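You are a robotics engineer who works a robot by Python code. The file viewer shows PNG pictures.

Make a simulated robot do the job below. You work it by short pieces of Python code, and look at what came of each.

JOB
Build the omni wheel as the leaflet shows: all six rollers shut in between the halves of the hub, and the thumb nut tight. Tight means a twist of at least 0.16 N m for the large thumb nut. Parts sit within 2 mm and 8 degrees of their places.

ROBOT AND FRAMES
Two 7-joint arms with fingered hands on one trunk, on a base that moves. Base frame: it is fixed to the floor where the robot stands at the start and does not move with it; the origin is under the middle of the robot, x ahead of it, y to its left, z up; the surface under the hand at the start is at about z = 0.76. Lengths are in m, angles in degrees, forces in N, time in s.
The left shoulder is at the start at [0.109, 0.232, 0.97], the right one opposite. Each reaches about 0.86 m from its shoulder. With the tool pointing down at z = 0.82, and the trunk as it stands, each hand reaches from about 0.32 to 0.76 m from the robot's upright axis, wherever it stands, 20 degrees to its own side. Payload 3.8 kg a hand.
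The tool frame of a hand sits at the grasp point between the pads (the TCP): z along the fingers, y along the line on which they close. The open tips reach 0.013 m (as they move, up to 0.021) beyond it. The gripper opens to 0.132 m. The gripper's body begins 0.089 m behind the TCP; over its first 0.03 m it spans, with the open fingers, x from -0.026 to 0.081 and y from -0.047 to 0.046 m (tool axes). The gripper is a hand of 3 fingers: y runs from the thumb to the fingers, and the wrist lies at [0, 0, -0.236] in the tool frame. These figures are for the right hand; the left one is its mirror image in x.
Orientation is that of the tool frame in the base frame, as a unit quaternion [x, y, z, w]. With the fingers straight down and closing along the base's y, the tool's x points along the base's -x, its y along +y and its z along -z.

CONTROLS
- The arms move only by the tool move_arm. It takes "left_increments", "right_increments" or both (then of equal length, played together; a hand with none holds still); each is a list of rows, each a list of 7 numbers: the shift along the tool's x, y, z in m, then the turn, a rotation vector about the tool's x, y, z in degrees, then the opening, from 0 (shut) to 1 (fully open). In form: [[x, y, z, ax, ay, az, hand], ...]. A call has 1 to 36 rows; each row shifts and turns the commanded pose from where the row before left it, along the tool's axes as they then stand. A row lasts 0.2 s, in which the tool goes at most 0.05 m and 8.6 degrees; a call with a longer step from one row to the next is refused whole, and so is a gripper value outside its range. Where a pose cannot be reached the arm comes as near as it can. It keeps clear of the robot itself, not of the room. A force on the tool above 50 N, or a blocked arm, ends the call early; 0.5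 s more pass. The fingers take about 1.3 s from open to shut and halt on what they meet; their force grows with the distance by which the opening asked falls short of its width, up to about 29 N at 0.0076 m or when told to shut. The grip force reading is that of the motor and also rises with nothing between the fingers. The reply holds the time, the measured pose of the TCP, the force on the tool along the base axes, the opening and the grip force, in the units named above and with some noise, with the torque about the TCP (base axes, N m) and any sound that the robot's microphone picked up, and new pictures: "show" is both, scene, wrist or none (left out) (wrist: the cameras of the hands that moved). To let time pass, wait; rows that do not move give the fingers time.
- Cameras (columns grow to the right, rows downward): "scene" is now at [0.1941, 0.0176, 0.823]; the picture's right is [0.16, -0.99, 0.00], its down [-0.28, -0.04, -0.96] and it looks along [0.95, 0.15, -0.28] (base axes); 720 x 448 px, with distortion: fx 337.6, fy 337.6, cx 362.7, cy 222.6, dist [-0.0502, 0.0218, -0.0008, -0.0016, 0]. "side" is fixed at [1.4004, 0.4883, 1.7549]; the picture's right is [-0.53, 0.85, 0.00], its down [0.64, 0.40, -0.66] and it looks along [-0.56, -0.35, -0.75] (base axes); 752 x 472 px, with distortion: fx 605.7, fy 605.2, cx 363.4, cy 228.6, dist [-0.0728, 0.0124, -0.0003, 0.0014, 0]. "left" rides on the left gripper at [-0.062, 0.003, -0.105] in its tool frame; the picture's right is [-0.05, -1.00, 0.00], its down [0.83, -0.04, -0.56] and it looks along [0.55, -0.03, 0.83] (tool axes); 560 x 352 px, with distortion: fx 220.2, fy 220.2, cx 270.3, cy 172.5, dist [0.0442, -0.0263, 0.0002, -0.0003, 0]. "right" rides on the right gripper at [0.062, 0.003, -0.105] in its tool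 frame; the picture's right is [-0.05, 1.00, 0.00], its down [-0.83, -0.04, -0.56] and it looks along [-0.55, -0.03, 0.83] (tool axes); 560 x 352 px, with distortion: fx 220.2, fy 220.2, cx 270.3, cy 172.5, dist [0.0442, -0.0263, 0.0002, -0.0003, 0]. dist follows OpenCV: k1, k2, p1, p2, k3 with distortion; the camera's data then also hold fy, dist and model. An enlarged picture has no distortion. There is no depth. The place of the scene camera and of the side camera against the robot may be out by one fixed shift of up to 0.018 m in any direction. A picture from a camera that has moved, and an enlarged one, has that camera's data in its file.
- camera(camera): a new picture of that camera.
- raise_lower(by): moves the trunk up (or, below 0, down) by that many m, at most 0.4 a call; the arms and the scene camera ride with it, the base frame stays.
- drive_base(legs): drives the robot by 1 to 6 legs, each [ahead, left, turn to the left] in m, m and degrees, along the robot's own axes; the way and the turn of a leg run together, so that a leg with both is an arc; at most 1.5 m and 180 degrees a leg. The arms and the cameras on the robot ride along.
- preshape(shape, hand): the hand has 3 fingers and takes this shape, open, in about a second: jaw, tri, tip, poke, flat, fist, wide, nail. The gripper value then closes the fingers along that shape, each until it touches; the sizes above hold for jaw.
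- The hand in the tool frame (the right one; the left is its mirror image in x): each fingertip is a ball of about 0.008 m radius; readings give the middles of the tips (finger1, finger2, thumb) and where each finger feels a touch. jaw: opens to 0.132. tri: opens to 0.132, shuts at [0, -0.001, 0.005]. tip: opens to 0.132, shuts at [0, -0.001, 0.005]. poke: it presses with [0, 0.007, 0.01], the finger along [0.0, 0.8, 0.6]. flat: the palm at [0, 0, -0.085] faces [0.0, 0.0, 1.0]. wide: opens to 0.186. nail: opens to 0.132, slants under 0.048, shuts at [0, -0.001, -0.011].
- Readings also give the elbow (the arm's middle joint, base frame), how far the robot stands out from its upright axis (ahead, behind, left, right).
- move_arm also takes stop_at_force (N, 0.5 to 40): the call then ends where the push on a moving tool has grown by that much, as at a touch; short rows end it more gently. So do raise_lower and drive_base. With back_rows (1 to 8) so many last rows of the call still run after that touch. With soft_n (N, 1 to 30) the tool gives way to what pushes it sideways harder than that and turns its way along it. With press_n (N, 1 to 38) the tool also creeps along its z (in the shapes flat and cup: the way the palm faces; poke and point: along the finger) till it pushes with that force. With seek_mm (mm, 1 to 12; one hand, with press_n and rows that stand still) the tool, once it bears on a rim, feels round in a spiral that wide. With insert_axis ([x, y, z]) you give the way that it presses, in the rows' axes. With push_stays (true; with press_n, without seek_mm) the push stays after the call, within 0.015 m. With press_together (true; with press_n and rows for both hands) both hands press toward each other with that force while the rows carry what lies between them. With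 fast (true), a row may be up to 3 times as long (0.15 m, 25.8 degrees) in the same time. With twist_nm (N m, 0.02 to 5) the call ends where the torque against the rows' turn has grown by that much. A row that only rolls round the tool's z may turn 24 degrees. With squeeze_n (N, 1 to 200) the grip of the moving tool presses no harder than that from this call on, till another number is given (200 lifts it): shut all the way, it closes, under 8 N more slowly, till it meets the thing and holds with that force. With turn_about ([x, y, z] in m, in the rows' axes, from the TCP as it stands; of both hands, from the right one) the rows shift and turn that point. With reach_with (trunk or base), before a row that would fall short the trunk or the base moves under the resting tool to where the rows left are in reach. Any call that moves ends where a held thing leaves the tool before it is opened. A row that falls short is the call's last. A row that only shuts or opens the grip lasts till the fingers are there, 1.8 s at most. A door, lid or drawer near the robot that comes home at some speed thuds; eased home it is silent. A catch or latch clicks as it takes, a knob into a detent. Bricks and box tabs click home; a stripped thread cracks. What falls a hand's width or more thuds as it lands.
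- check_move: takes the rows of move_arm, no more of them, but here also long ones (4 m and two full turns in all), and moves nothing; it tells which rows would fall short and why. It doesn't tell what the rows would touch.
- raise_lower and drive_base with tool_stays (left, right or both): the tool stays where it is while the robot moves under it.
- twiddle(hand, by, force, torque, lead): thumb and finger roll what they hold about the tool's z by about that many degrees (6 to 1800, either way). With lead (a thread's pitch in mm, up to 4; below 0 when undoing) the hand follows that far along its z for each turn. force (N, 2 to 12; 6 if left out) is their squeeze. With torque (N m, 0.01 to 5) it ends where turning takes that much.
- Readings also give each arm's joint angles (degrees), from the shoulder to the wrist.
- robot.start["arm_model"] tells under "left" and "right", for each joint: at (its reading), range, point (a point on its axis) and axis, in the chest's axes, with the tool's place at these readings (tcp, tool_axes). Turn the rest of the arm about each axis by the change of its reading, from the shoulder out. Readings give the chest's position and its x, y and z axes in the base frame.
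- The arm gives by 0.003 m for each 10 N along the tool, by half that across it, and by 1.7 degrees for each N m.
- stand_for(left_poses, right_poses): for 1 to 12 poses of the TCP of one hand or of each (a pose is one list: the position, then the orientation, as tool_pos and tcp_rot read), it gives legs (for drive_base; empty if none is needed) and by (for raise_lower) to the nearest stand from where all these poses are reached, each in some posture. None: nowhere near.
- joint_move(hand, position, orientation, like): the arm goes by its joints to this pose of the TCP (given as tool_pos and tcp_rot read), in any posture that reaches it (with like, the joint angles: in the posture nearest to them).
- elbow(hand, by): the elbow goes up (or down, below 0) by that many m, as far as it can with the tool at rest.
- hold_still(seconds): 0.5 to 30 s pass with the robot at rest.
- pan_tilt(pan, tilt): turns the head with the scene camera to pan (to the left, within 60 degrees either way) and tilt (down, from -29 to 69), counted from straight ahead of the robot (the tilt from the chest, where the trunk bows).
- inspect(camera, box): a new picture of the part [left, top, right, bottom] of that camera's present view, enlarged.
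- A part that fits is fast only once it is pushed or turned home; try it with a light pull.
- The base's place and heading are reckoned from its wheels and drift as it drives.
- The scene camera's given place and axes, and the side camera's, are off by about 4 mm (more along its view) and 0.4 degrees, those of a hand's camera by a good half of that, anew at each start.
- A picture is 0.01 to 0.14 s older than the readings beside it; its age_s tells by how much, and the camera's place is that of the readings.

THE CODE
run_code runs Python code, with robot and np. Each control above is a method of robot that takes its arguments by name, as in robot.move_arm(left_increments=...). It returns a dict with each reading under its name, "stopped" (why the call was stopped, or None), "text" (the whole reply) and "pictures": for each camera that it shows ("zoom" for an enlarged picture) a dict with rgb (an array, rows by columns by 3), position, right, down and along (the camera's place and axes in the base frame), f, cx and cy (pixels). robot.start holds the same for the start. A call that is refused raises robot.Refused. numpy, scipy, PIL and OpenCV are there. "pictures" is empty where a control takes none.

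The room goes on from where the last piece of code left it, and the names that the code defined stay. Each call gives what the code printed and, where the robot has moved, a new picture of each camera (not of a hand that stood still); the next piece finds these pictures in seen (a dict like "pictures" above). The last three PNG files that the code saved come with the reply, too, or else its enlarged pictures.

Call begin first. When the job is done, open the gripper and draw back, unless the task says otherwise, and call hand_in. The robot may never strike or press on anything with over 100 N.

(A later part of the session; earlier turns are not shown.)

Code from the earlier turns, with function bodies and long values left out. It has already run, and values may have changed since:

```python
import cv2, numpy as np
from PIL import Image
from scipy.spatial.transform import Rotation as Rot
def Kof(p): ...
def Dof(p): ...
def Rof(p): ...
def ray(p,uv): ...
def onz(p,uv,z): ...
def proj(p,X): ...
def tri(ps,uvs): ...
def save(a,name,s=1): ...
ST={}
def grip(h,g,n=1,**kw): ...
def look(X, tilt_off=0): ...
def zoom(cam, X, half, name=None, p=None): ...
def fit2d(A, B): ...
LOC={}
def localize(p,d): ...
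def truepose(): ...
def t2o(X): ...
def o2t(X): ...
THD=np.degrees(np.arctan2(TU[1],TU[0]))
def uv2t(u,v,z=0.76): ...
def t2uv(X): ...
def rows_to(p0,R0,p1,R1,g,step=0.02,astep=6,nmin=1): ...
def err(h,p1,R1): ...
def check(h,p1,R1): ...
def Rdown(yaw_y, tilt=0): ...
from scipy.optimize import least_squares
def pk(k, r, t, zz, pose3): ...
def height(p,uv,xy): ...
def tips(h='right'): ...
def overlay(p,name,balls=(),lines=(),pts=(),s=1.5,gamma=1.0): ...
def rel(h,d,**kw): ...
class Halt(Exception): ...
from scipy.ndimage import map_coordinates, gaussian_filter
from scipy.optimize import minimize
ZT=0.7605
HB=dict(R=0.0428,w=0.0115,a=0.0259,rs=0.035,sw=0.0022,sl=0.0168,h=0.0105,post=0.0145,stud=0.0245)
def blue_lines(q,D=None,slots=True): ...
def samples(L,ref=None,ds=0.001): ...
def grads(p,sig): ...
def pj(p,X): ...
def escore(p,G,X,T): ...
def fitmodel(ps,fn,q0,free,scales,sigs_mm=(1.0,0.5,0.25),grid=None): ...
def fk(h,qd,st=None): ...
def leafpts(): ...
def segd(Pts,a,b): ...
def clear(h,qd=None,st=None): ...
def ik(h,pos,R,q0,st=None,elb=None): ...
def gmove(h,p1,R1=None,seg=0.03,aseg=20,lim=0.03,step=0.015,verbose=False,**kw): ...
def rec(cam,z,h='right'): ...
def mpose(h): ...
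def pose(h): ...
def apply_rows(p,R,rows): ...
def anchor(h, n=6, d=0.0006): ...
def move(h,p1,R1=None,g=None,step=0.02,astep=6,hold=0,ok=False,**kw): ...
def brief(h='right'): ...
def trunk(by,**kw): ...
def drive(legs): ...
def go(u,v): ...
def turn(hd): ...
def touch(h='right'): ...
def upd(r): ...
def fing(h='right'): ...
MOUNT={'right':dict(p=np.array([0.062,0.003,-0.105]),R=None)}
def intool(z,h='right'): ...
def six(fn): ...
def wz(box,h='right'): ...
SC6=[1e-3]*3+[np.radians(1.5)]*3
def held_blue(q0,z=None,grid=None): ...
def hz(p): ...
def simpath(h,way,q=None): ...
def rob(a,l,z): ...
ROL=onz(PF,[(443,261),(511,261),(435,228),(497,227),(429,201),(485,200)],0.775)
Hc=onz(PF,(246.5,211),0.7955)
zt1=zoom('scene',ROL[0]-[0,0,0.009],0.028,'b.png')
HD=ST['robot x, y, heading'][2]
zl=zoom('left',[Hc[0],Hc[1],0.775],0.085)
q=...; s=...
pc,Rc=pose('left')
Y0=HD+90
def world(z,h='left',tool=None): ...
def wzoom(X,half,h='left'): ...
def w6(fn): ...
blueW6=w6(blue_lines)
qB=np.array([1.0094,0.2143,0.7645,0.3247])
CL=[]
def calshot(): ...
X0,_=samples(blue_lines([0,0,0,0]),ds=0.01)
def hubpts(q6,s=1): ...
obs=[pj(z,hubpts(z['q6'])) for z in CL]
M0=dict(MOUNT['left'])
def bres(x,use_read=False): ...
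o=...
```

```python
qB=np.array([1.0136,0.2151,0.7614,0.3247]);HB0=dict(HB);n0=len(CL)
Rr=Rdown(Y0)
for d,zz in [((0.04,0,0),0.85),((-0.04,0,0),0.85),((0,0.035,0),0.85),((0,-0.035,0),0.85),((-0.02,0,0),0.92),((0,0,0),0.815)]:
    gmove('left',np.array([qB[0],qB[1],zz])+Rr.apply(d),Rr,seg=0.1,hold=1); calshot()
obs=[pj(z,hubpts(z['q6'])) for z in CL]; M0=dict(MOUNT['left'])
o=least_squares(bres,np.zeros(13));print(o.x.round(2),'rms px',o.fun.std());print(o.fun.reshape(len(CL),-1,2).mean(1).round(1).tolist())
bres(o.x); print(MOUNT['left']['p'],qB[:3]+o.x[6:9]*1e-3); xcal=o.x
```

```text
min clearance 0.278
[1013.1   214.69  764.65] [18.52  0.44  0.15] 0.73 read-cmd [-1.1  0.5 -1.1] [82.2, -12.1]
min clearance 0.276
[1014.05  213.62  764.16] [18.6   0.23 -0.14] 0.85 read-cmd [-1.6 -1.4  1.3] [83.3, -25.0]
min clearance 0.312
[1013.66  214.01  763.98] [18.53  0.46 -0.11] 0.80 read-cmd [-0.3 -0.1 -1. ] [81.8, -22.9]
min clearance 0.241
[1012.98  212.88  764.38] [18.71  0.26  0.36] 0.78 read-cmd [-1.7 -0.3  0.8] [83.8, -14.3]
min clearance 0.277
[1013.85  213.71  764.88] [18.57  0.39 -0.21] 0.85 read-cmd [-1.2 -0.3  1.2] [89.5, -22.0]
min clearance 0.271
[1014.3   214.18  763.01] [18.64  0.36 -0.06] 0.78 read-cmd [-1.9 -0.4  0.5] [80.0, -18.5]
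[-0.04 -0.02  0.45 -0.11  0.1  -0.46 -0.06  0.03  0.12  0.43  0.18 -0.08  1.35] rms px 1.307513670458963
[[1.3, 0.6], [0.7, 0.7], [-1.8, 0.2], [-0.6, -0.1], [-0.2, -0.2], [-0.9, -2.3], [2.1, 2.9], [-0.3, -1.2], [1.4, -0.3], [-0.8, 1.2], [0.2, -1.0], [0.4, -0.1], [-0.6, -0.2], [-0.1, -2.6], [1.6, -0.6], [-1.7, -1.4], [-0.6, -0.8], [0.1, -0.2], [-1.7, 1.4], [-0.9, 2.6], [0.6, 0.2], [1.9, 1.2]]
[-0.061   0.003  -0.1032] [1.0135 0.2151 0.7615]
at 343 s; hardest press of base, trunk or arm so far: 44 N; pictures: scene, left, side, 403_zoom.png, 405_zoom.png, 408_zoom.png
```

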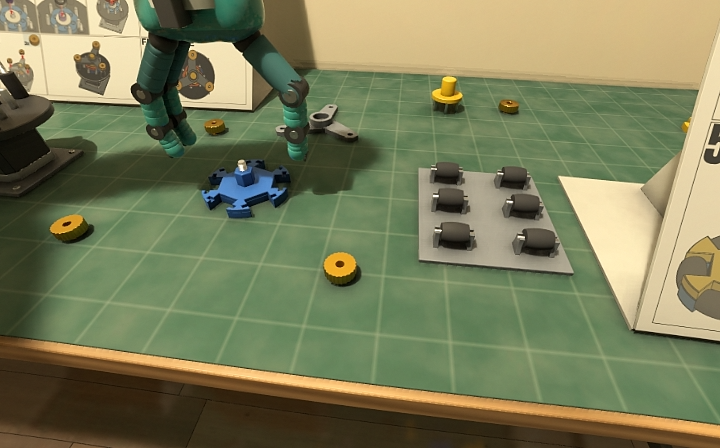

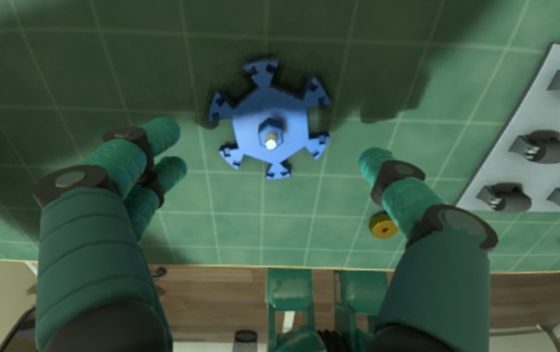

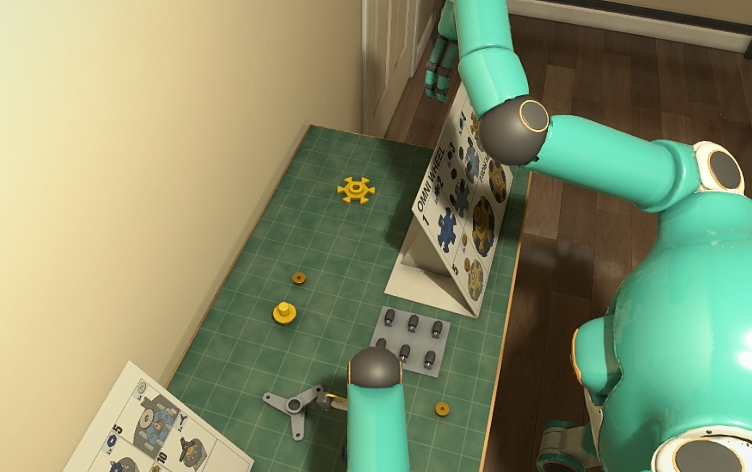

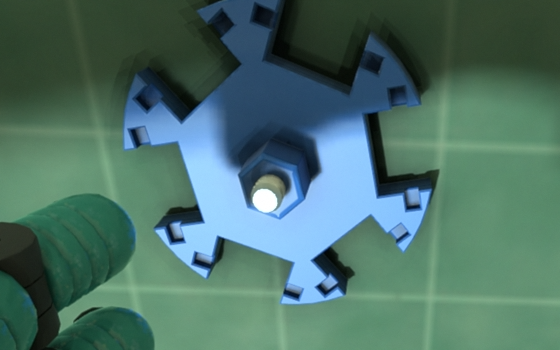

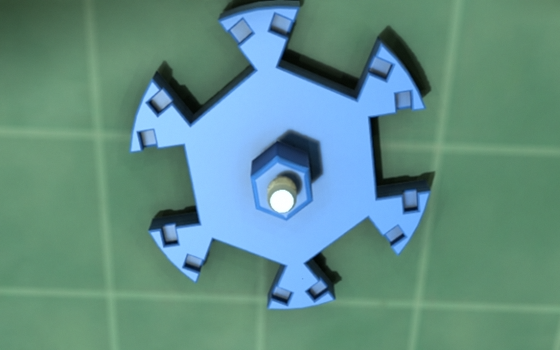

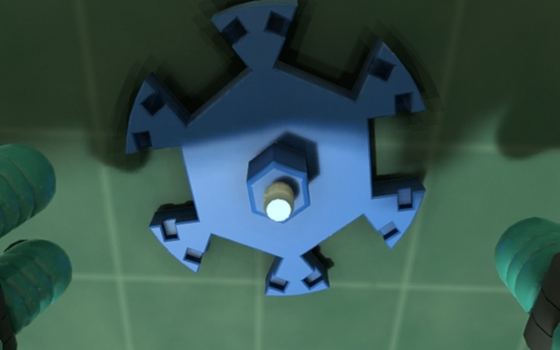

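```python
for k in('R','w','a','rs','sw','sl'): HB[k]=HB0[k]*1.0135
blueW6=w6(blue_lines);blue6=six(blue_lines)
qB=np.array([1.0135,0.2151,0.7615,0.3247+np.radians(0.43)])
# refine the sizes on well lit views
keys=['R','w','a','rs','sw','sl']; res=[]
for z in [CL[i] for i in(1,3,10,17,20,21)]:
    z=world(z,tool=z['tool']); q4,s=fitmodel([z],blue_lines,qB,[0,1,2,3],[1e-3,1e-3,1e-3,np.radians(1.5)],sigs_mm=(0.7,0.25))
    f=lambda q:blue_lines(q4,dict(HB,**dict(zip(keys,q))))
    qd,s2=fitmodel([z],f,[HB[k] for k in keys],range(6),[1e-3]*6,sigs_mm=(0.3,0.2));res.append(qd);print((q4[:3]*1e3).round(2),(qd*1e3).round(2),round(s,2),round(s2,2))
print(np.mean(res,0)*1e3)
gmove('left',[qB[0],qB[1],0.87],Rr,seg=0.1,hold=1)
zs=zoom('scene',qB[:3]+[0,0,0.005],0.065)
q4,s=fitmodel([zs],blue_lines,qB-[0,0,0.009,0],[0,1,2,3],[1e-3,1e-3,1e-3,np.radians(1.5)],sigs_mm=(1.5,0.7,0.25),grid=[range(-10,11,2),range(-10,11,2),[0],[0]])
print('head view',q4,np.degrees(q4[3]),s,(qB-q4)*1e3); overlay(zs,'a.png',lines=blue_lines(q4))
HOFF=(qB-q4)[:3]
```

```text
[1013.75  214.9   761.52] [43.15 11.66 26.05 35.72  2.25 17.  ] 0.78 0.83
[1013.54  215.22  761.62] [43.1  11.78 26.02 35.8   2.42 17.19] 0.82 0.87
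[1013.43  214.79  761.54] [43.13 11.7  26.   35.72  2.35 17.09] 0.83 0.88
[1013.54  215.03  761.71] [43.1  11.79 26.06 35.81  2.42 17.22] 0.84 0.9
[1013.65  215.07  761.55] [43.   11.91 25.93 35.8   2.53 17.32] 0.85 0.92
[1014.08  215.12  760.76] [43.2  11.68 26.1  35.75  2.21 16.99] 0.77 0.81
[43.113  11.7521 26.0256 35.7678  2.3651 17.1367]
min clearance 0.275
head view [1.016  0.2054 0.7491 0.3226] 18.48338783846697 0.864310030760168 [-2.5467  9.7008 12.3851  9.6089]
at 344 s; hardest press of base, trunk or arm so far: 44 N; pictures: scene, left, side, a.png
```

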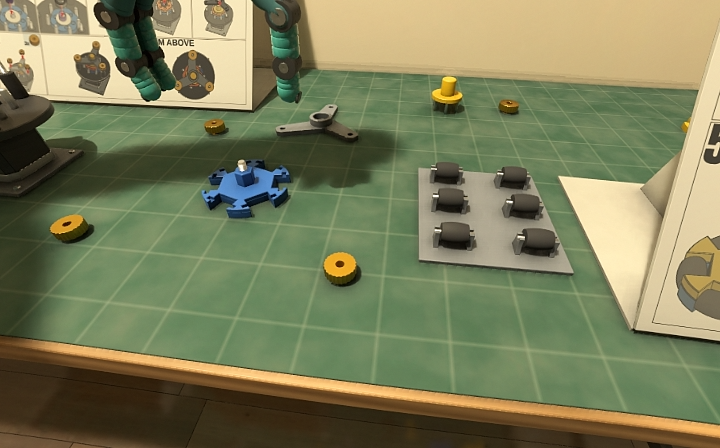

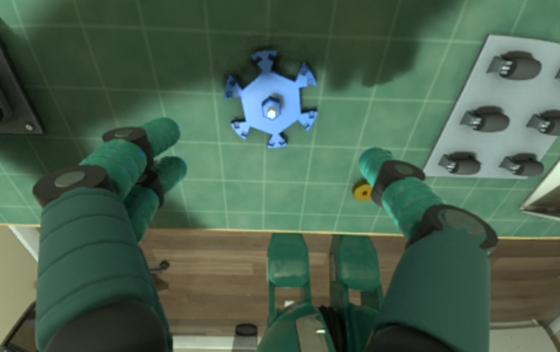

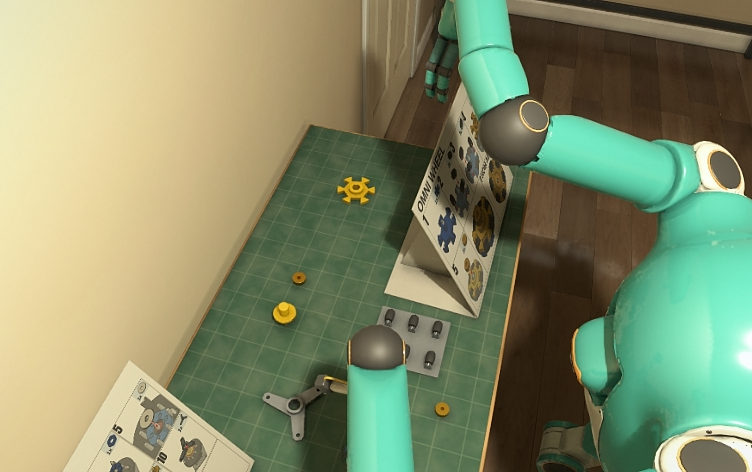

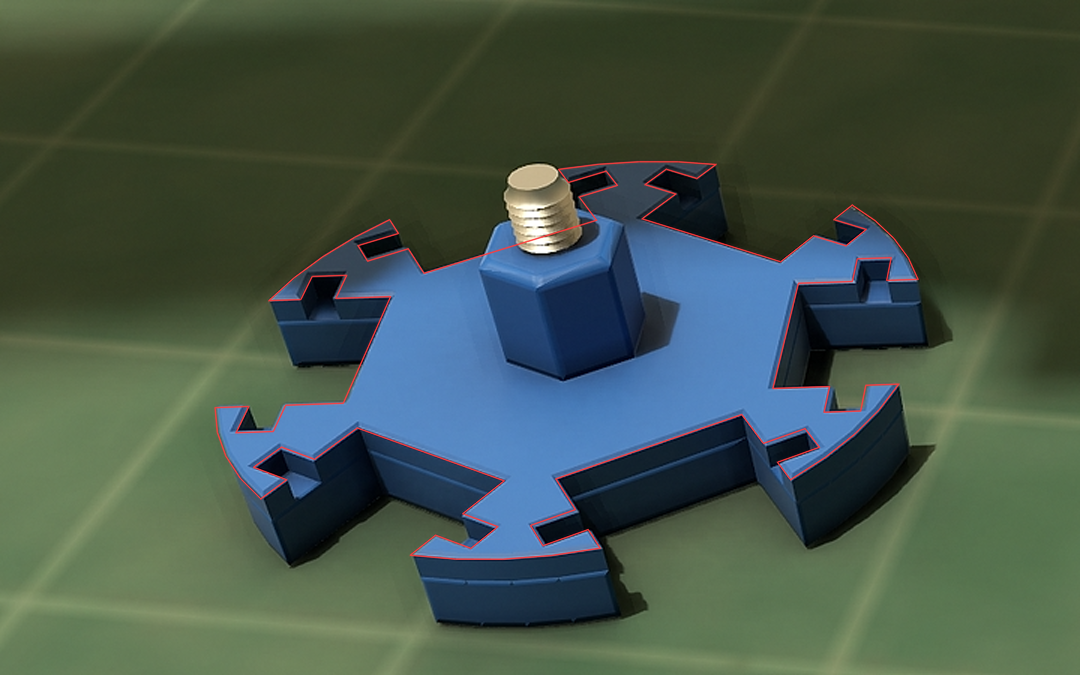

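```python
HB.update(R=0.0432,w=0.0117,a=0.02605,rs=0.03575,sw=0.0023,sl=0.0171);blueW6=w6(blue_lines);blue6=six(blue_lines)
RL=dict(L=0.011,r=0.0089,re=0.0075,ra=0.0015,La=0.016)
def rframe(q):
    return (Rot.from_euler('z',q[3])*Rot.from_euler('y',q[4])).as_matrix()
def roller_lines(q,p,D=None,far=True):
    D=D or RL;L,r,re,ra,La=[D[k] for k in('L','r','re','ra','La')]
    R=rframe(q);C=(p['position']-q[:3])@R;sg=1 if C[0]>0 else -1;ph=np.arctan2(C[2],C[1]);rho=np.hypot(C[1],C[2]);out=[]
    cyl=lambda s,rr,f:np.c_[s+0*f,rr*np.cos(f),rr*np.sin(f)]
    s=np.linspace(-L,L,9);rr=r-(r-re)*(s/L)**2;dr=-2*(r-re)*s/L**2;dphi=np.arccos(np.clip((rr-dr*(s-C[0]))/rho,-1,1))
    for k in(1,-1): out.append(cyl(s,rr,ph+k*dphi))
    out.append(cyl(sg*L,re,ph+np.linspace(-1.9,1.9,17)))
    out.append(cyl(-sg*L,re,ph+np.linspace(-1.3,1.3,13)))
    for k in(1,-1): out.append(cyl(np.array([sg*(L+0.0005),sg*(La-0.0004)]),ra,np.full(2,ph+k*np.pi/2)))
    return [l@R.T+q[:3] for l in out]
def fitm(ps,fn,q0,free,scales,sigs_mm=(1.0,0.5,0.25),grid=None,sat=0.06):
    # like fitmodel, lines depend on the picture
    import itertools
    q=np.array(q0,float);refs=[fn(q,p) for p in ps];free=list(free);scales=np.array(scales,float)
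    for j,sm in enumerate(sigs_mm):
        Gs=[grads(p,max(0.9,sm*1e-3*p['f']/((r[0][0]-p['position'])@p['along'])))*0.06/sat for p,r in zip(ps,refs)]
        def cost(d):
            qq=q.copy();qq[free]+=d*scales
            return -np.mean([escore(p,G,*samples(fn(qq,p),r,0.0007)) for p,G,r in zip(ps,Gs,refs)])
        d0=np.zeros(len(free))
        if j==0 and grid is not None:
            c=[np.array(d,float) for d in itertools.product(*grid)];d0=c[int(np.argmin([cost(d) for d in c]))]
        o=minimize(cost,d0,method='Nelder-Mead',options=dict(initial_simplex=np.vstack([d0,d0+np.eye(len(free))*sm]),xatol=0.02,fatol=1e-5,maxfev=250*len(free)))
        q[free]+=o.x*scales
    return q,-o.fun
def hc(p):
    p=dict(p);p['position']=p['position']+HOFF;return p
PF=hc(seen['scene'])
localize(PF,{'lb_far':(634,329),'nut1':(509,104),'nut2':(340,264),'tray2':(571,272),'tray3':(419,261),'star':(321,116),'nut3':(69,224),'nut4':(214,124)})
ROL=onz(PF,[(454,235),(537,240),(450,199),(523,205),(447,171),(512,177)],0.776)
for x in ROL: print(x,t2uv(o2t(x)))
UH=THD-np.degrees(LOC['th']); print('u heading',UH)
grip('left',0.32)
Rp=Rdown(UH+90); RV=[]
gmove('left',[ROL[0][0],ROL[0][1],0.87],Rp,seg=0.06,aseg=30,astep=8)
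for d,dy,zz in [((0,0,0),0,0.81),((0.03,0,0),0,0.83),((-0.03,0,0),0,0.82),((0,0,0),-50,0.815),((0,0,0),40,0.815),((0,0,0),0,0.80)]:
    gmove('left',np.array([ROL[0][0],ROL[0][1],zz])+Rp.apply(d),Rdown(UH+90+dy),seg=0.1,aseg=45,astep=8,hold=1); RV.append(wzoom(ROL[0],0.032))
def sheet(names,out,cols=3):
    ims=[np.array(Image.open(n)) for n in names];h=max(i.shape[0] for i in ims);w=max(i.shape[1] for i in ims)
    S=np.zeros((h*int(np.ceil(len(ims)/cols)),w*cols,3),np.uint8)
    for k,i in enumerate(ims):S[k//cols*h:k//cols*h+i.shape[0],k%cols*w:k%cols*w+i.shape[1]]=i[...,:3]
    Image.fromarray(S).save(out)
import os; os.makedirs('/tmp/o',exist_ok=True)
qr,s=fitm(RV,roller_lines,[*ROL[0],np.radians(UH),0],range(5),[1e-3]*3+[np.radians(4)]*2,sigs_mm=(1.2,0.6,0.3),sat=0.03,grid=[range(-4,5,2),range(-4,5,2),range(-4,5,2),[0],[0]]);print(qr,np.degrees(qr[3:]),s)
for i,z in enumerate(RV): overlay(z,f'/tmp/o/{i}.png',lines=roller_lines(qr,z),s=1,gamma=0.7)
sheet([f'/tmp/o/{i}.png' for i in range(6)],'a.png')
```

```text
drift 7.910860902158452 [ 0.102  -0.0466] res 0.006407175362688644 true pose [0.7969 0.6966] -74.88913909784155
[0.8077 0.2429 0.776 ] [ 0.579 -0.122  0.776]
[0.7414 0.2313 0.776 ] [ 0.5118 -0.1249  0.776 ]
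[0.8144 0.1952 0.776 ] [ 0.5794 -0.1702  0.776 ]
[0.7488 0.1865 0.776 ] [ 0.5133 -0.1703  0.776 ]
[0.8208 0.1485 0.776 ] [ 0.5796 -0.2173  0.776 ]
[0.7559 0.1418 0.776 ] [ 0.5144 -0.2155  0.776 ]
u heading 7.515109469859615
min clearance 0.080
min clearance 0.075
min clearance 0.047
min clearance 0.105
min clearance 0.075
min clearance 0.075
min clearance 0.076
[ 0.8064  0.2404  0.7769  0.1376 -0.0029] [ 7.8827 -0.1646] 0.7464990924283725
at 362 s; hardest press of base, trunk or arm so far: 44 N; pictures: scene, left, side, 4.png, 5.png, a.png
```

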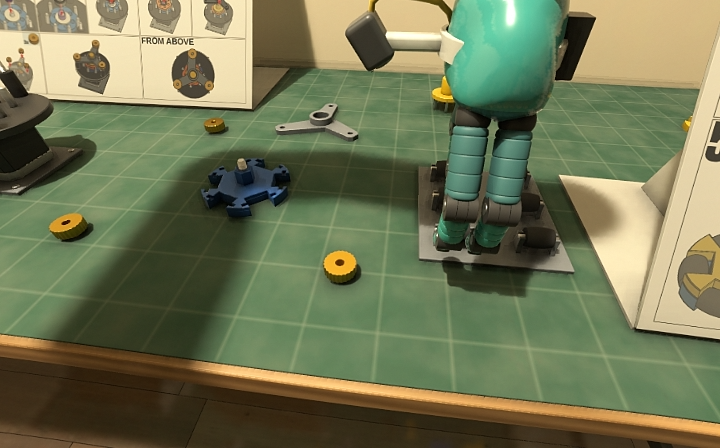

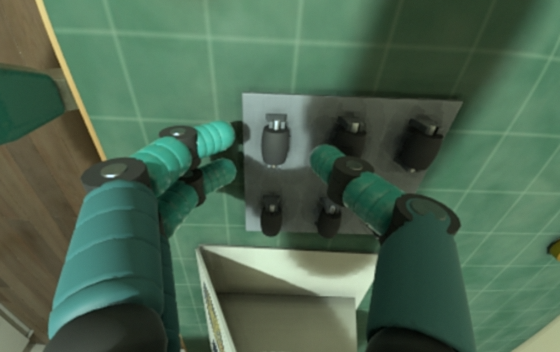

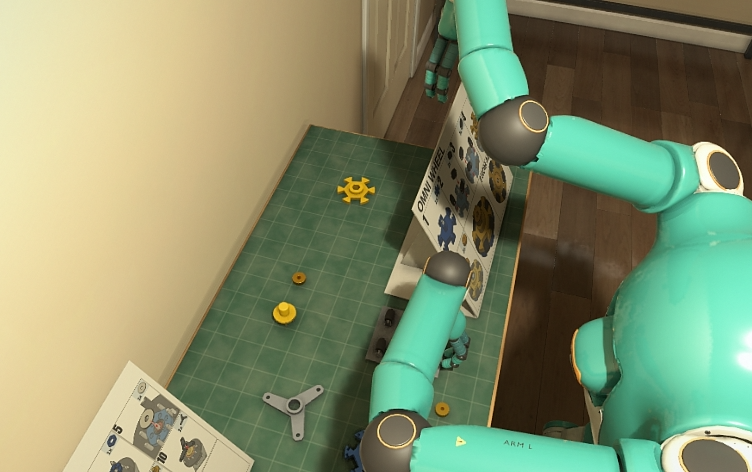

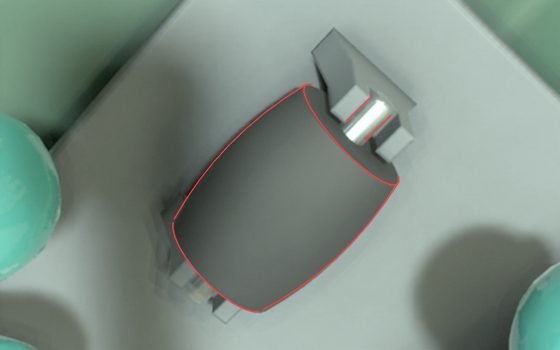

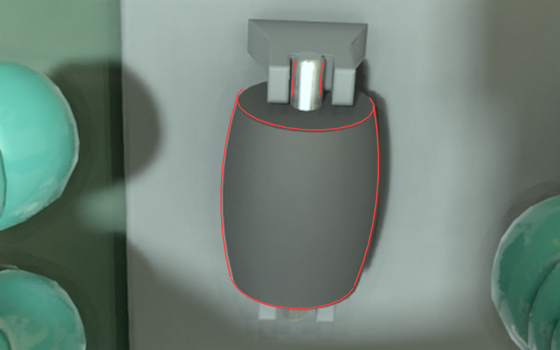

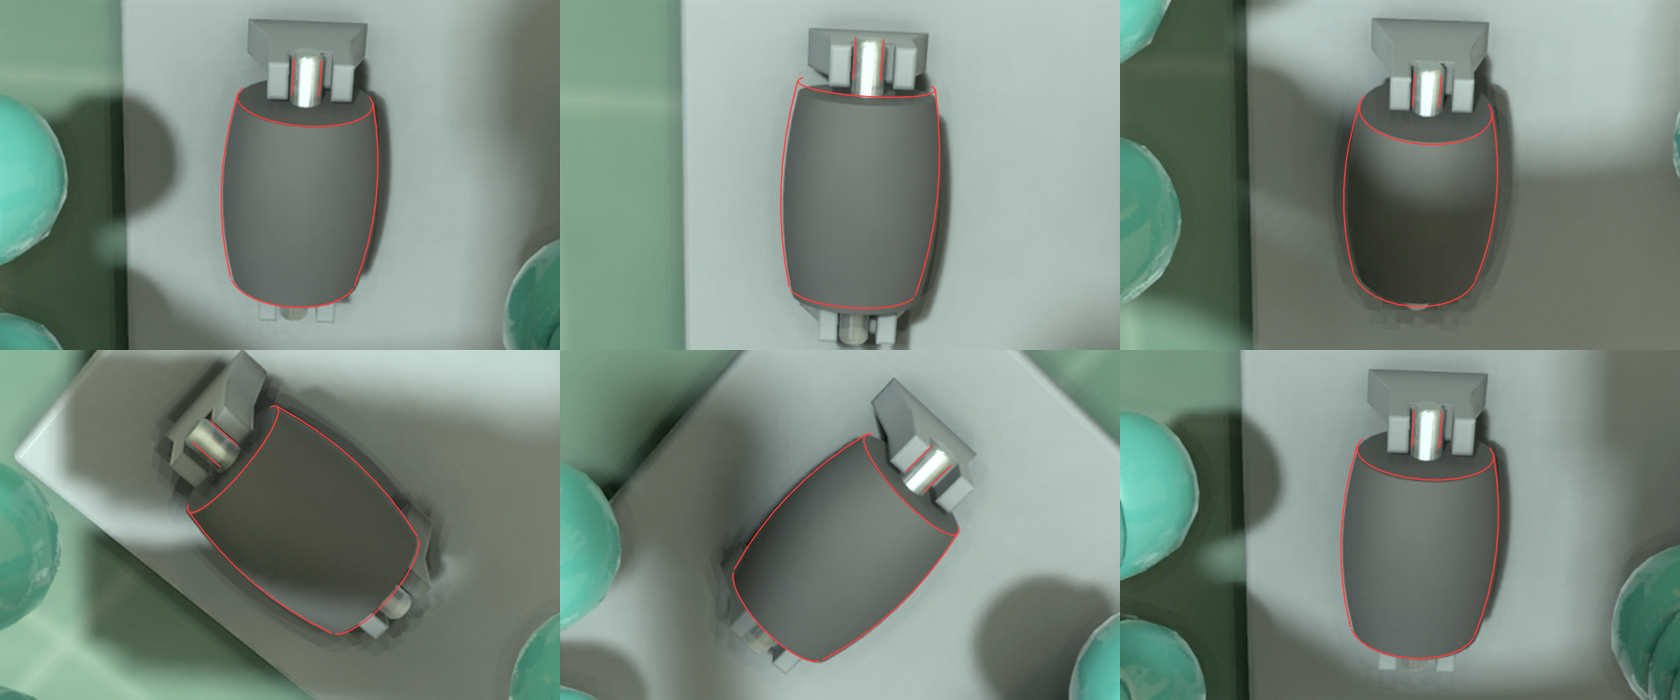

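```python
keys=['L','r','re','ra'];res=[]
for z in RV:
    q1,s=fitm([z],roller_lines,qr,[0,1],[1e-3]*2,sigs_mm=(0.6,0.25),sat=0.04)
    f=lambda q,p:roller_lines(np.r_[q[:2],qr[2:]],p,dict(RL,**dict(zip(keys,q[2:]))))
    qd,s2=fitm([z],f,np.r_[q1[:2],[RL[k] for k in keys]],range(6),[1e-3]*6,sigs_mm=(0.25,0.15),sat=0.04);res.append(qd[2:]);print((qd*1e3).round(2),round(s,2),round(s2,2))
RL.update(dict(zip(keys,np.median(res,0))));print(RL)
q1,s=fitm([RV[-1]],roller_lines,qr,[0,1],[1e-3]*2,sigs_mm=(0.6,0.25),sat=0.04)
Rp=Rdown(np.degrees(qr[3])+90)
grip('left',0.20,2); fing('left')
tg=np.array([q1[0],q1[1],0.7834])+Rp.apply([0,0.0005,0])
gmove('left',tg+[0,0,0.012],Rp); move('left',tg,Rp,step=0.003,stop_at_force=3,hold=1)
z=wzoom(q1[:3],0.04); pc,Rc=pose('left')
overlay(z,'a.png',balls=[(pc+Rc.apply(t),0.008) for t in ST['left_fingertips']],lines=roller_lines(q1,z),s=2)
zs=hc(zoom('scene',q1[:3]-HOFF,0.04,'b.png'))
```

```text
[806.32 240.28  10.98   8.93   7.52   0.83] 0.83 0.8
[805.64 240.11  10.89   8.94   7.52   0.91] 0.77 0.73
[806.75 240.21  10.93   8.73   7.53   0.98] 0.66 0.64
[806.53 240.52  10.86   8.91   7.55   1.49] 0.62 0.65
[806.37 240.44  10.93   9.19   7.54   1.39] 0.79 0.8
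[806.2  240.23  10.94   8.92   7.54   0.88] 0.84 0.82
{'L': np.float64(0.01092917106501063), 'r': np.float64(0.008922506209606725), 're': np.float64(0.007531635649456556), 'ra': np.float64(0.0009476175382348209), 'La': 0.016}
  w 0.026 g 0.0 tips [[-11.8, 21.6, 5.0], [11.8, 20.7, 5.7], [1.0, -22.5, 4.2]] touch None
min clearance 0.074
at 365 s; hardest press of base, trunk or arm so far: 44 N; pictures: scene, left, side, a.png, b.png
```

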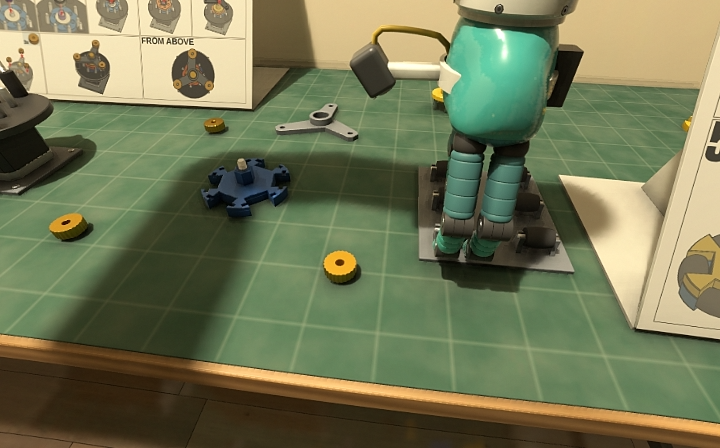

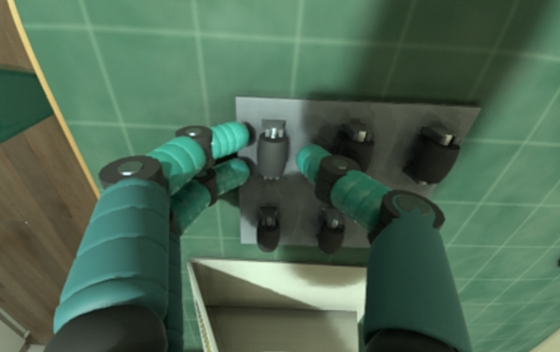

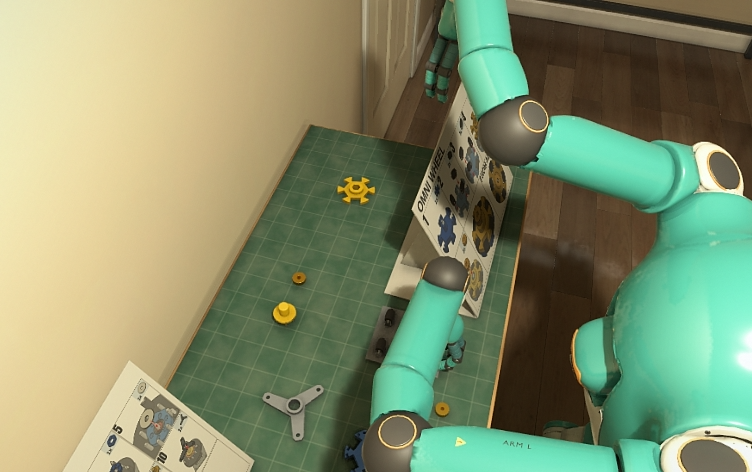

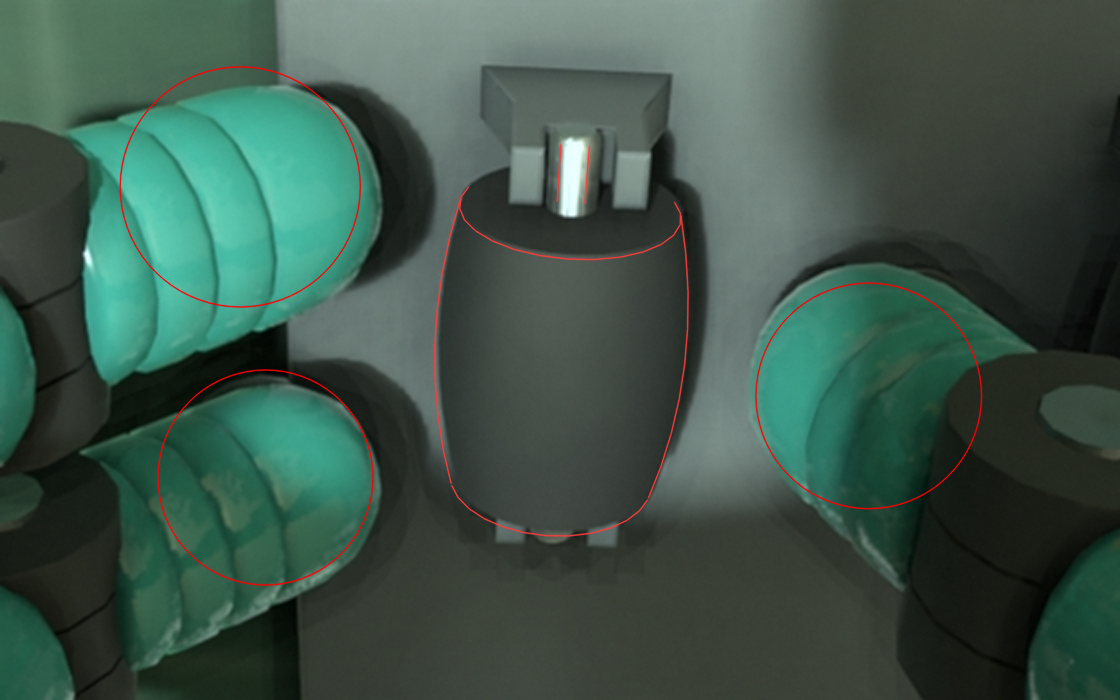

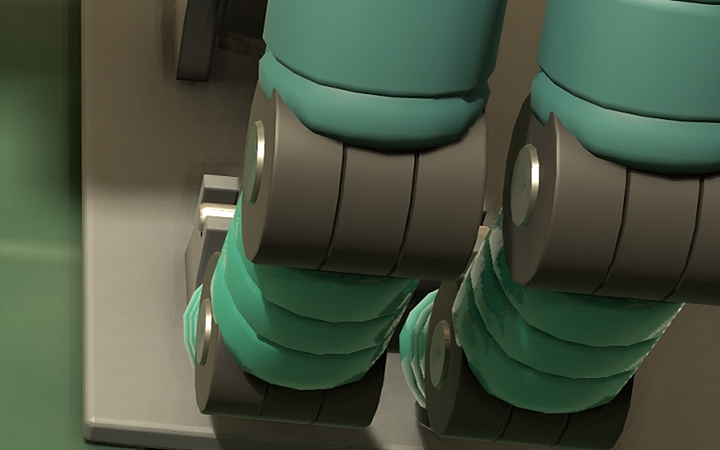

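```python
RL.update(L=0.01097,r=0.00895,re=0.00755,ra=0.0017)
_rl=roller_lines
def roller_lines(q,p,D=None): return _rl(q,p,D)[:4]
def roller_draw(q,p):
    R=rframe(q);f=np.linspace(0,2*np.pi,13)
    return _rl(q,p)+[np.c_[s+0*f,0.0017*np.cos(f),0.0017*np.sin(f)]@R.T+q[:3] for s in(-0.016,0.016)]
LBOX=[222,125,322,188]
def held_roller(q0=(0,0,0.0065,0,0),name=None,grid=True):
    z=intool(wz(LBOX,'left'),'left')
    q,s=fitm([z],roller_lines,q0,range(5),[1e-3]*3+[np.radians(4)]*2,sigs_mm=(0.7,0.4,0.2,0.2),sat=0.04,grid=[np.arange(-2,2.1,1),np.arange(-2,2.1,1),[0],[0],[0]] if grid else None)
    print('roller in hand',(q[:3]*1e3).round(2),np.degrees(q[3:]).round(1),'s %.2f'%s)
    if name: overlay(z,name,lines=roller_draw(q,z),s=2,gamma=0.8)
    return q,z
grip('left',0.07,1,squeeze_n=6); grip('left',0.07,3); fing('left')
qh,z=held_roller(name='a.png')
rel('left',[0,0,0.012],step=0.002,stop_at_force=4); fing('left')
qh,z=held_roller(qh)
upd(robot.hold_still(seconds=5)); fing('left')
qh,z=held_roller(qh,name='b.png')
```

```text
w 0.0129 g 5.8 tips [[-12.4, 13.9, 5.6], [12.2, 14.3, 4.4], [0.0, -14.6, 4.2]] touch [[-0.01, 0.0082, 0.0064], [0.0104, 0.0071, 0.0065], [-0.0002, -0.0089, 0.0056]]
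roller in hand [-0.72 -0.73  6.15] [ 4.2 -0.8] s 0.54
  w 0.0129 g 5.8 tips [[-12.4, 13.9, 5.6], [12.2, 14.3, 4.4], [0.0, -14.6, 4.2]] touch [[-0.0098, 0.008, 0.0061], [0.0104, 0.0084, 0.0052], [-0.0003, -0.0083, 0.0059]]
roller in hand [-1.97 -0.73  4.1 ] [ 5.5 -4.7] s 0.49
  w 0.0132 g 6.2 tips [[-12.4, 13.9, 5.6], [12.1, 13.6, 5.2], [-0.1, -16.2, 3.7]] touch [[-0.0104, 0.0069, 0.0057], [0.0094, 0.0065, 0.0055], [0.0003, -0.0091, 0.0062]]
roller in hand [-1.85 -1.13  4.07] [ 5.8 -4.5] s 0.49
at 374 s; hardest press of base, trunk or arm so far: 44 N; pictures: scene, left, side, a.png, b.png
```

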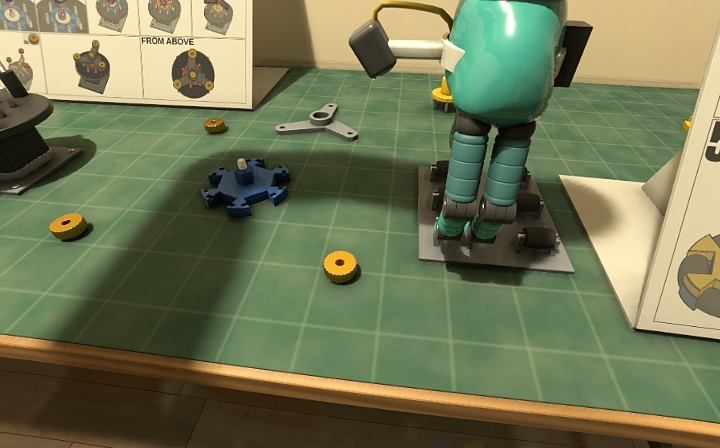

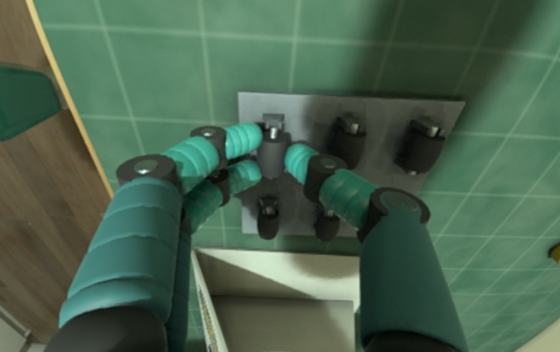

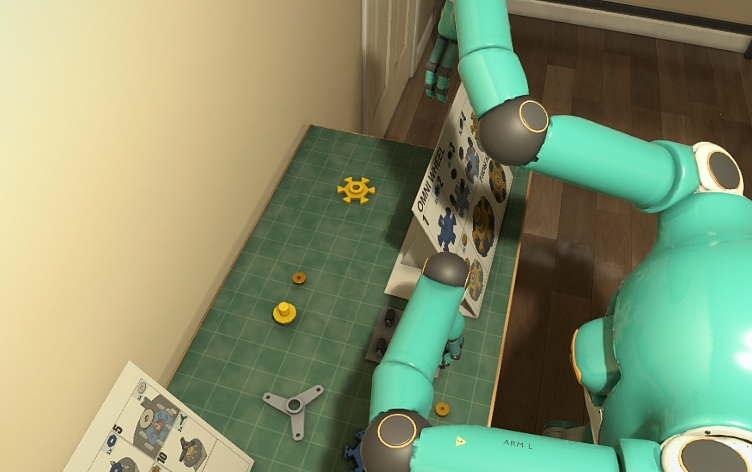

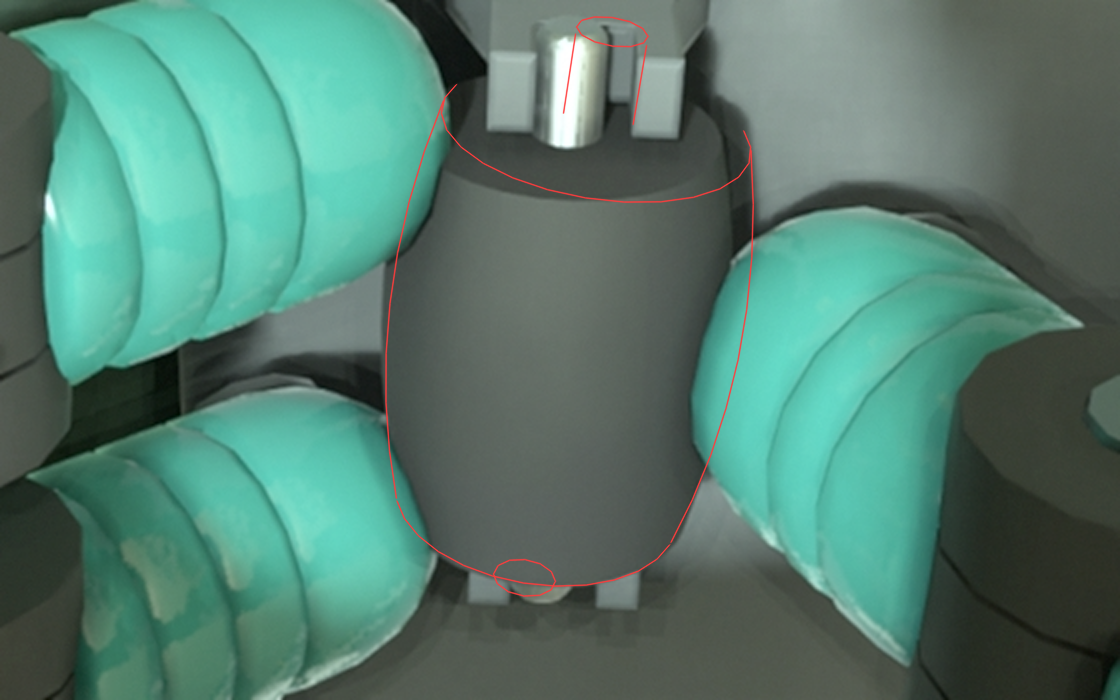

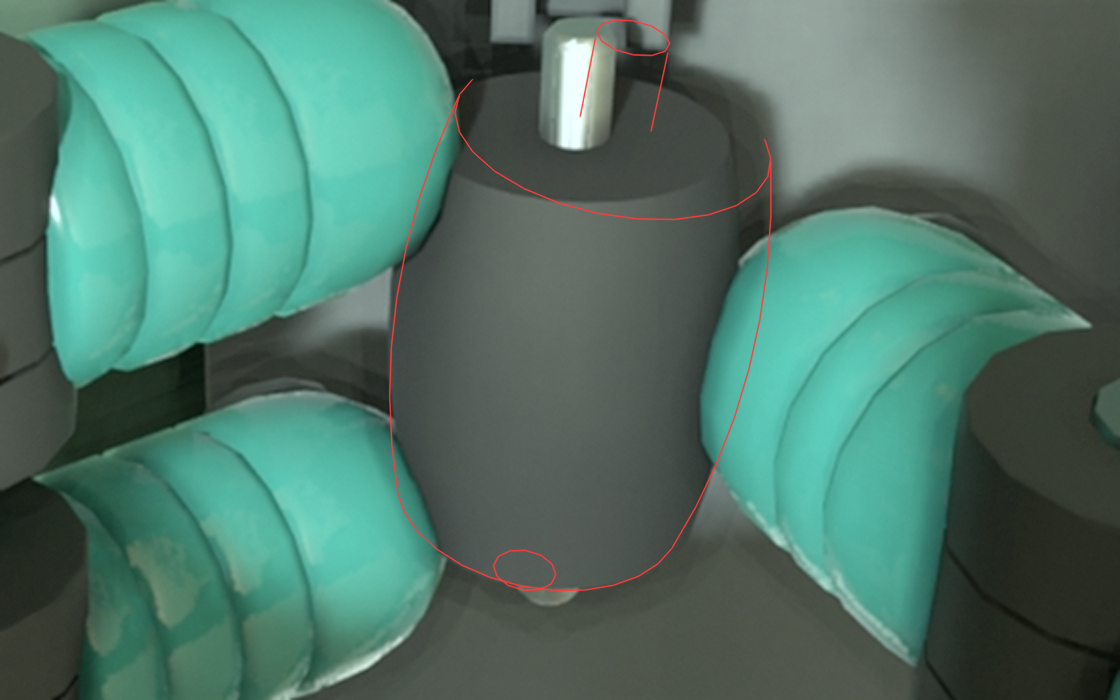

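```python
def roller_held_lines(q,p,D=None):
    D=D or RL;L,r,re,ra,La=[D[k] for k in('L','r','re','ra','La')]
    R=rframe(q);C=(p['position']-q[:3])@R;sg=1 if C[0]>0 else -1;ph=np.arctan2(C[2],C[1]);out=[]
    cyl=lambda s,rr,f:np.c_[s+0*f,rr*np.cos(f),rr*np.sin(f)]
    out.append(cyl(sg*L,re,ph+np.linspace(-1.2,2.6,17)))
    out.append(cyl(-sg*L,re,ph+np.linspace(-0.9,1.2,13)))
    for k in(1,-1): out.append(cyl(np.array([sg*(L+0.0002),sg*(La-0.0006)]),ra,np.full(2,ph+k*np.pi/2)))
    out.append(cyl(sg*L,ra,ph+np.linspace(-1.3,1.3,7)))
    out.append(cyl(sg*La,ra*0.8,ph+np.pi+np.linspace(-1.,1.,7)))
    return [l@R.T+q[:3] for l in out]
def held_roller(q0=(0,-0.0005,0.0065,0,0),name=None,z=None,free=range(5)):
    z=z or intool(wz([222,118,322,184],'left'),'left')
    free=list(free)
    q,s=fitm([z],roller_held_lines,q0,[0,1],[1e-3]*2,sigs_mm=(0.4,0.25),sat=0.015,grid=[np.arange(-1.5,1.6,0.5),np.arange(-1.5,1.6,0.5)])
    q,s=fitm([z],roller_held_lines,q,free,np.array([1e-3]*3+[np.radians(4)]*2)[free],sigs_mm=(0.25,0.15,0.15),sat=0.015)
    print('roller in hand',(q[:3]*1e3).round(2),np.degrees(q[3:]).round(1),'s %.2f'%s)
    if name: overlay(z,name,lines=roller_held_lines(q,z),s=2,gamma=0.8)
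    return q,z
qh,z=held_roller(name='a.png')
qh2,z=held_roller(z=z,free=[0,1,3,4])
qh2,z=held_roller(z=z,free=[0,1,3])
```

```text
roller in hand [-0.24 -0.59  6.55] [-0.3 -0.3] s 0.74
roller in hand [-0.26 -0.59  6.5 ] [-0.3 -0.3] s 0.74
roller in hand [-0.23 -0.57  6.5 ] [-0.2  0. ] s 0.74
at 374 s; hardest press of base, trunk or arm so far: 44 N; pictures: a.png
```

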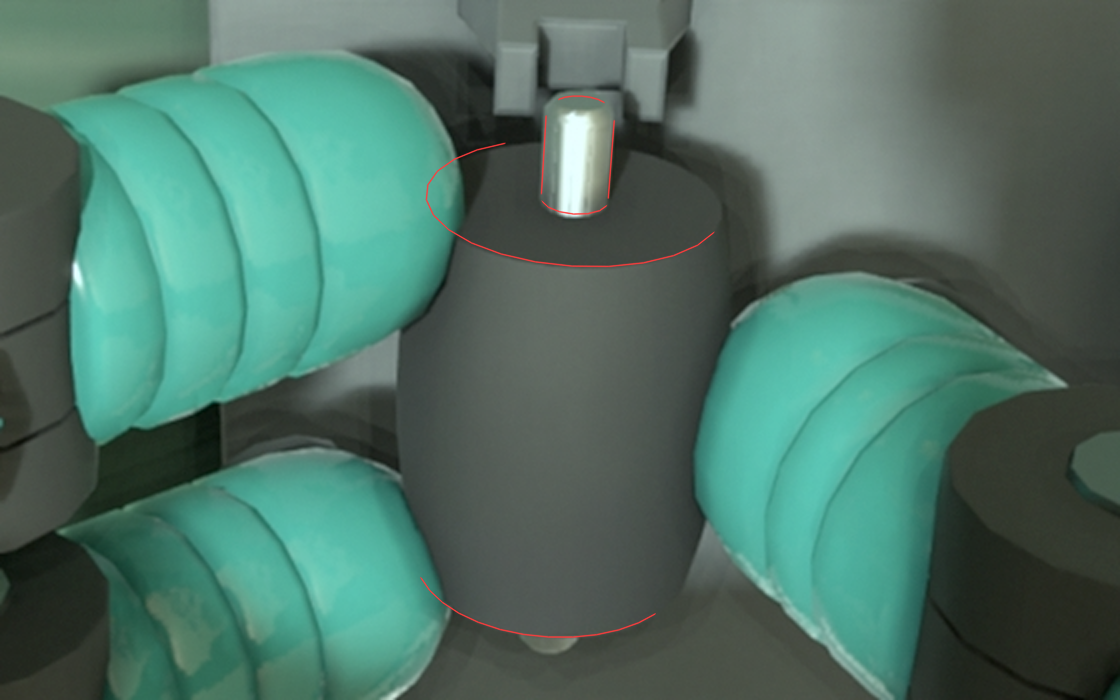

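```python
def roller_held_lines(q,p,D=None):
    D=D or RL;L,r,re,ra,La=[D[k] for k in('L','r','re','ra','La')]
    R=rframe(q);C=(p['position']-q[:3])@R;sg=1 if C[0]>0 else -1;ph=np.arctan2(C[2],C[1]);out=[]
    cyl=lambda s,rr,f:np.c_[s+0*f,rr*np.cos(f),rr*np.sin(f)]
    out.append(cyl(sg*L,re,ph+np.linspace(-2.5,0.9,17)))
    out.append(cyl(-sg*L,re,ph+np.linspace(-1.1,0.7,13)))
    for k in(1,-1): out.append(cyl(np.array([sg*(L+0.0002),sg*(La-0.0006)]),ra,np.full(2,ph+k*np.pi/2)))
    out.append(cyl(sg*L,ra,ph+np.linspace(-1.3,1.3,7)))
    out.append(cyl(sg*La,ra*0.8,ph+np.pi+np.linspace(-1.,1.,7)))
    return [l@R.T+q[:3] for l in out]
_grads=grads
def grads(p,sig):
    G=_grads(p,sig)
    return G*p['mask'] if p.get('mask') is not None else G
def bluemask(z):
    z=dict(z);im=gaussian_filter(np.asarray(z['rgb'],float),(1,1,0));m=(im[...,2]>im[...,1]*1.12+2)&(im[...,2]>im[...,0]*1.25+2)
    m=cv2.morphologyEx(m.astype(np.uint8),cv2.MORPH_OPEN,np.ones((3,3),np.uint8))
    teal=((im[...,1]>im[...,0]*1.7)&(im[...,1]>im[...,2]*1.0)&(im[...,1]>70)).astype(np.uint8)
    z['mask']=gaussian_filter((cv2.dilate(m,np.ones((9,9),np.uint8))&~cv2.dilate(teal,np.ones((5,5),np.uint8))&1).astype(float),1.5);return z
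def fit_hub(z,q0,free=(0,1,2,3),wide=3):
    z=bluemask(z);g=np.arange(-wide,wide+.1,1)
    q,s=fitmodel([z],blue_lines,q0,[0,1,3],[1e-3,1e-3,np.radians(1.5)],sigs_mm=(0.8,0.4),grid=[g,g,[-1,0,1]])
    q,s=fitmodel([z],blue_lines,q,list(free),np.array([1e-3,1e-3,1e-3,np.radians(1.5)])[list(free)],sigs_mm=(0.4,0.2,0.2))
    return q,s
TILT=21
def place_pose(k,dz,qb,qh,dr=0,dt=0):
    a=qb[3]+k*np.pi/3;R=Rdown(np.degrees(a)+180,TILT)*Rot.from_matrix(rframe(qh)).inv()
    c=pk(k,HB['rs']+dr,dt,HB['h']+dz,qb); return c-R.apply(qh[:3]),R
def rel_to_pocket(k,qb,c,ax):
    a=qb[3]+k*np.pi/3;er=np.array([np.cos(a),np.sin(a),0]);et=np.array([-er[1],er[0],0]);d=c-pk(k,HB['rs'],0,HB['h'],qb);ax=ax*np.sign(ax@et)
    return np.array([d@er*1e3,d@et*1e3,d[2]*1e3,np.degrees(ax@er),np.degrees(ax[2])])
def survey(k,name='a.png'):
    global qB,qh
    z=wzoom(pk(k,0.016,0,0.0105,qB),0.068); q,s=fit_hub(z,qB)
    qh,zz=held_roller(qh); p,R=pose('left'); c=p+R.apply(qh[:3]);ax=R.apply(rframe(qh)[:,0])
    print('hub',(q[:3]*1e3).round(2),'%.2f s %.2f'%(np.degrees(q[3]),s),'| roller radial, axial, up, yaw, pitch',rel_to_pocket(k,q,c,ax).round(2)); qB=q
    if name: overlay(z,name,lines=blue_lines(q)+[p+R.apply(l) for l in roller_held_lines(qh,zz)],s=2,gamma=0.8)
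def yaw_now(h='left'): return np.degrees(np.arctan2(*pose(h)[1].as_matrix()[[1,0],1]))
rel('left',[0,0,0.04],step=0.01)
K=4  # pocket that faces away from the robot
print([round((np.degrees(qB[3])+60*k+180+180)%360-180) for k in range(6)],yaw_now())
K=3
P,R=place_pose(K,0.05,qB,qh)
gmove('left',P,R,seg=0.06,aseg=30,step=0.015); fing('left')
P,R=place_pose(K,0.018,qB,qh); move('left',P,R,step=0.006,hold=1,stop_at_force=3); print(ST['left_joint angles'])
survey(K)
zs=zoom('scene',pk(K,0.02,0,0.015,qB)-HOFF,0.06,'b.png')
```

```text
[-161, -101, -41, 19, 79, 139] 97.88267515063706
min clearance 0.112
  w 0.0134 g 5.6 tips [[-12.4, 13.9, 5.6], [12.1, 13.6, 5.2], [-0.1, -16.2, 3.7]] touch [[-0.0101, 0.0067, 0.0061], [0.0102, 0.0063, 0.0055], [-0.0007, -0.0084, 0.0063]]
[99.7, 40.6, -86.6, 95.5, -96.0, 95.4, -1.0]
roller in hand [-0.44 -0.38  6.32] [ 0.3 -0.7] s 0.94
hub [1013.23  214.23  761.07] 19.19 s 0.37 | roller radial, axial, up, yaw, pitch [-0.65 -0.63 18.72  0.87  0.14]
at 381 s; hardest press of base, trunk or arm so far: 44 N; pictures: scene, left, side, a.png, b.png
```

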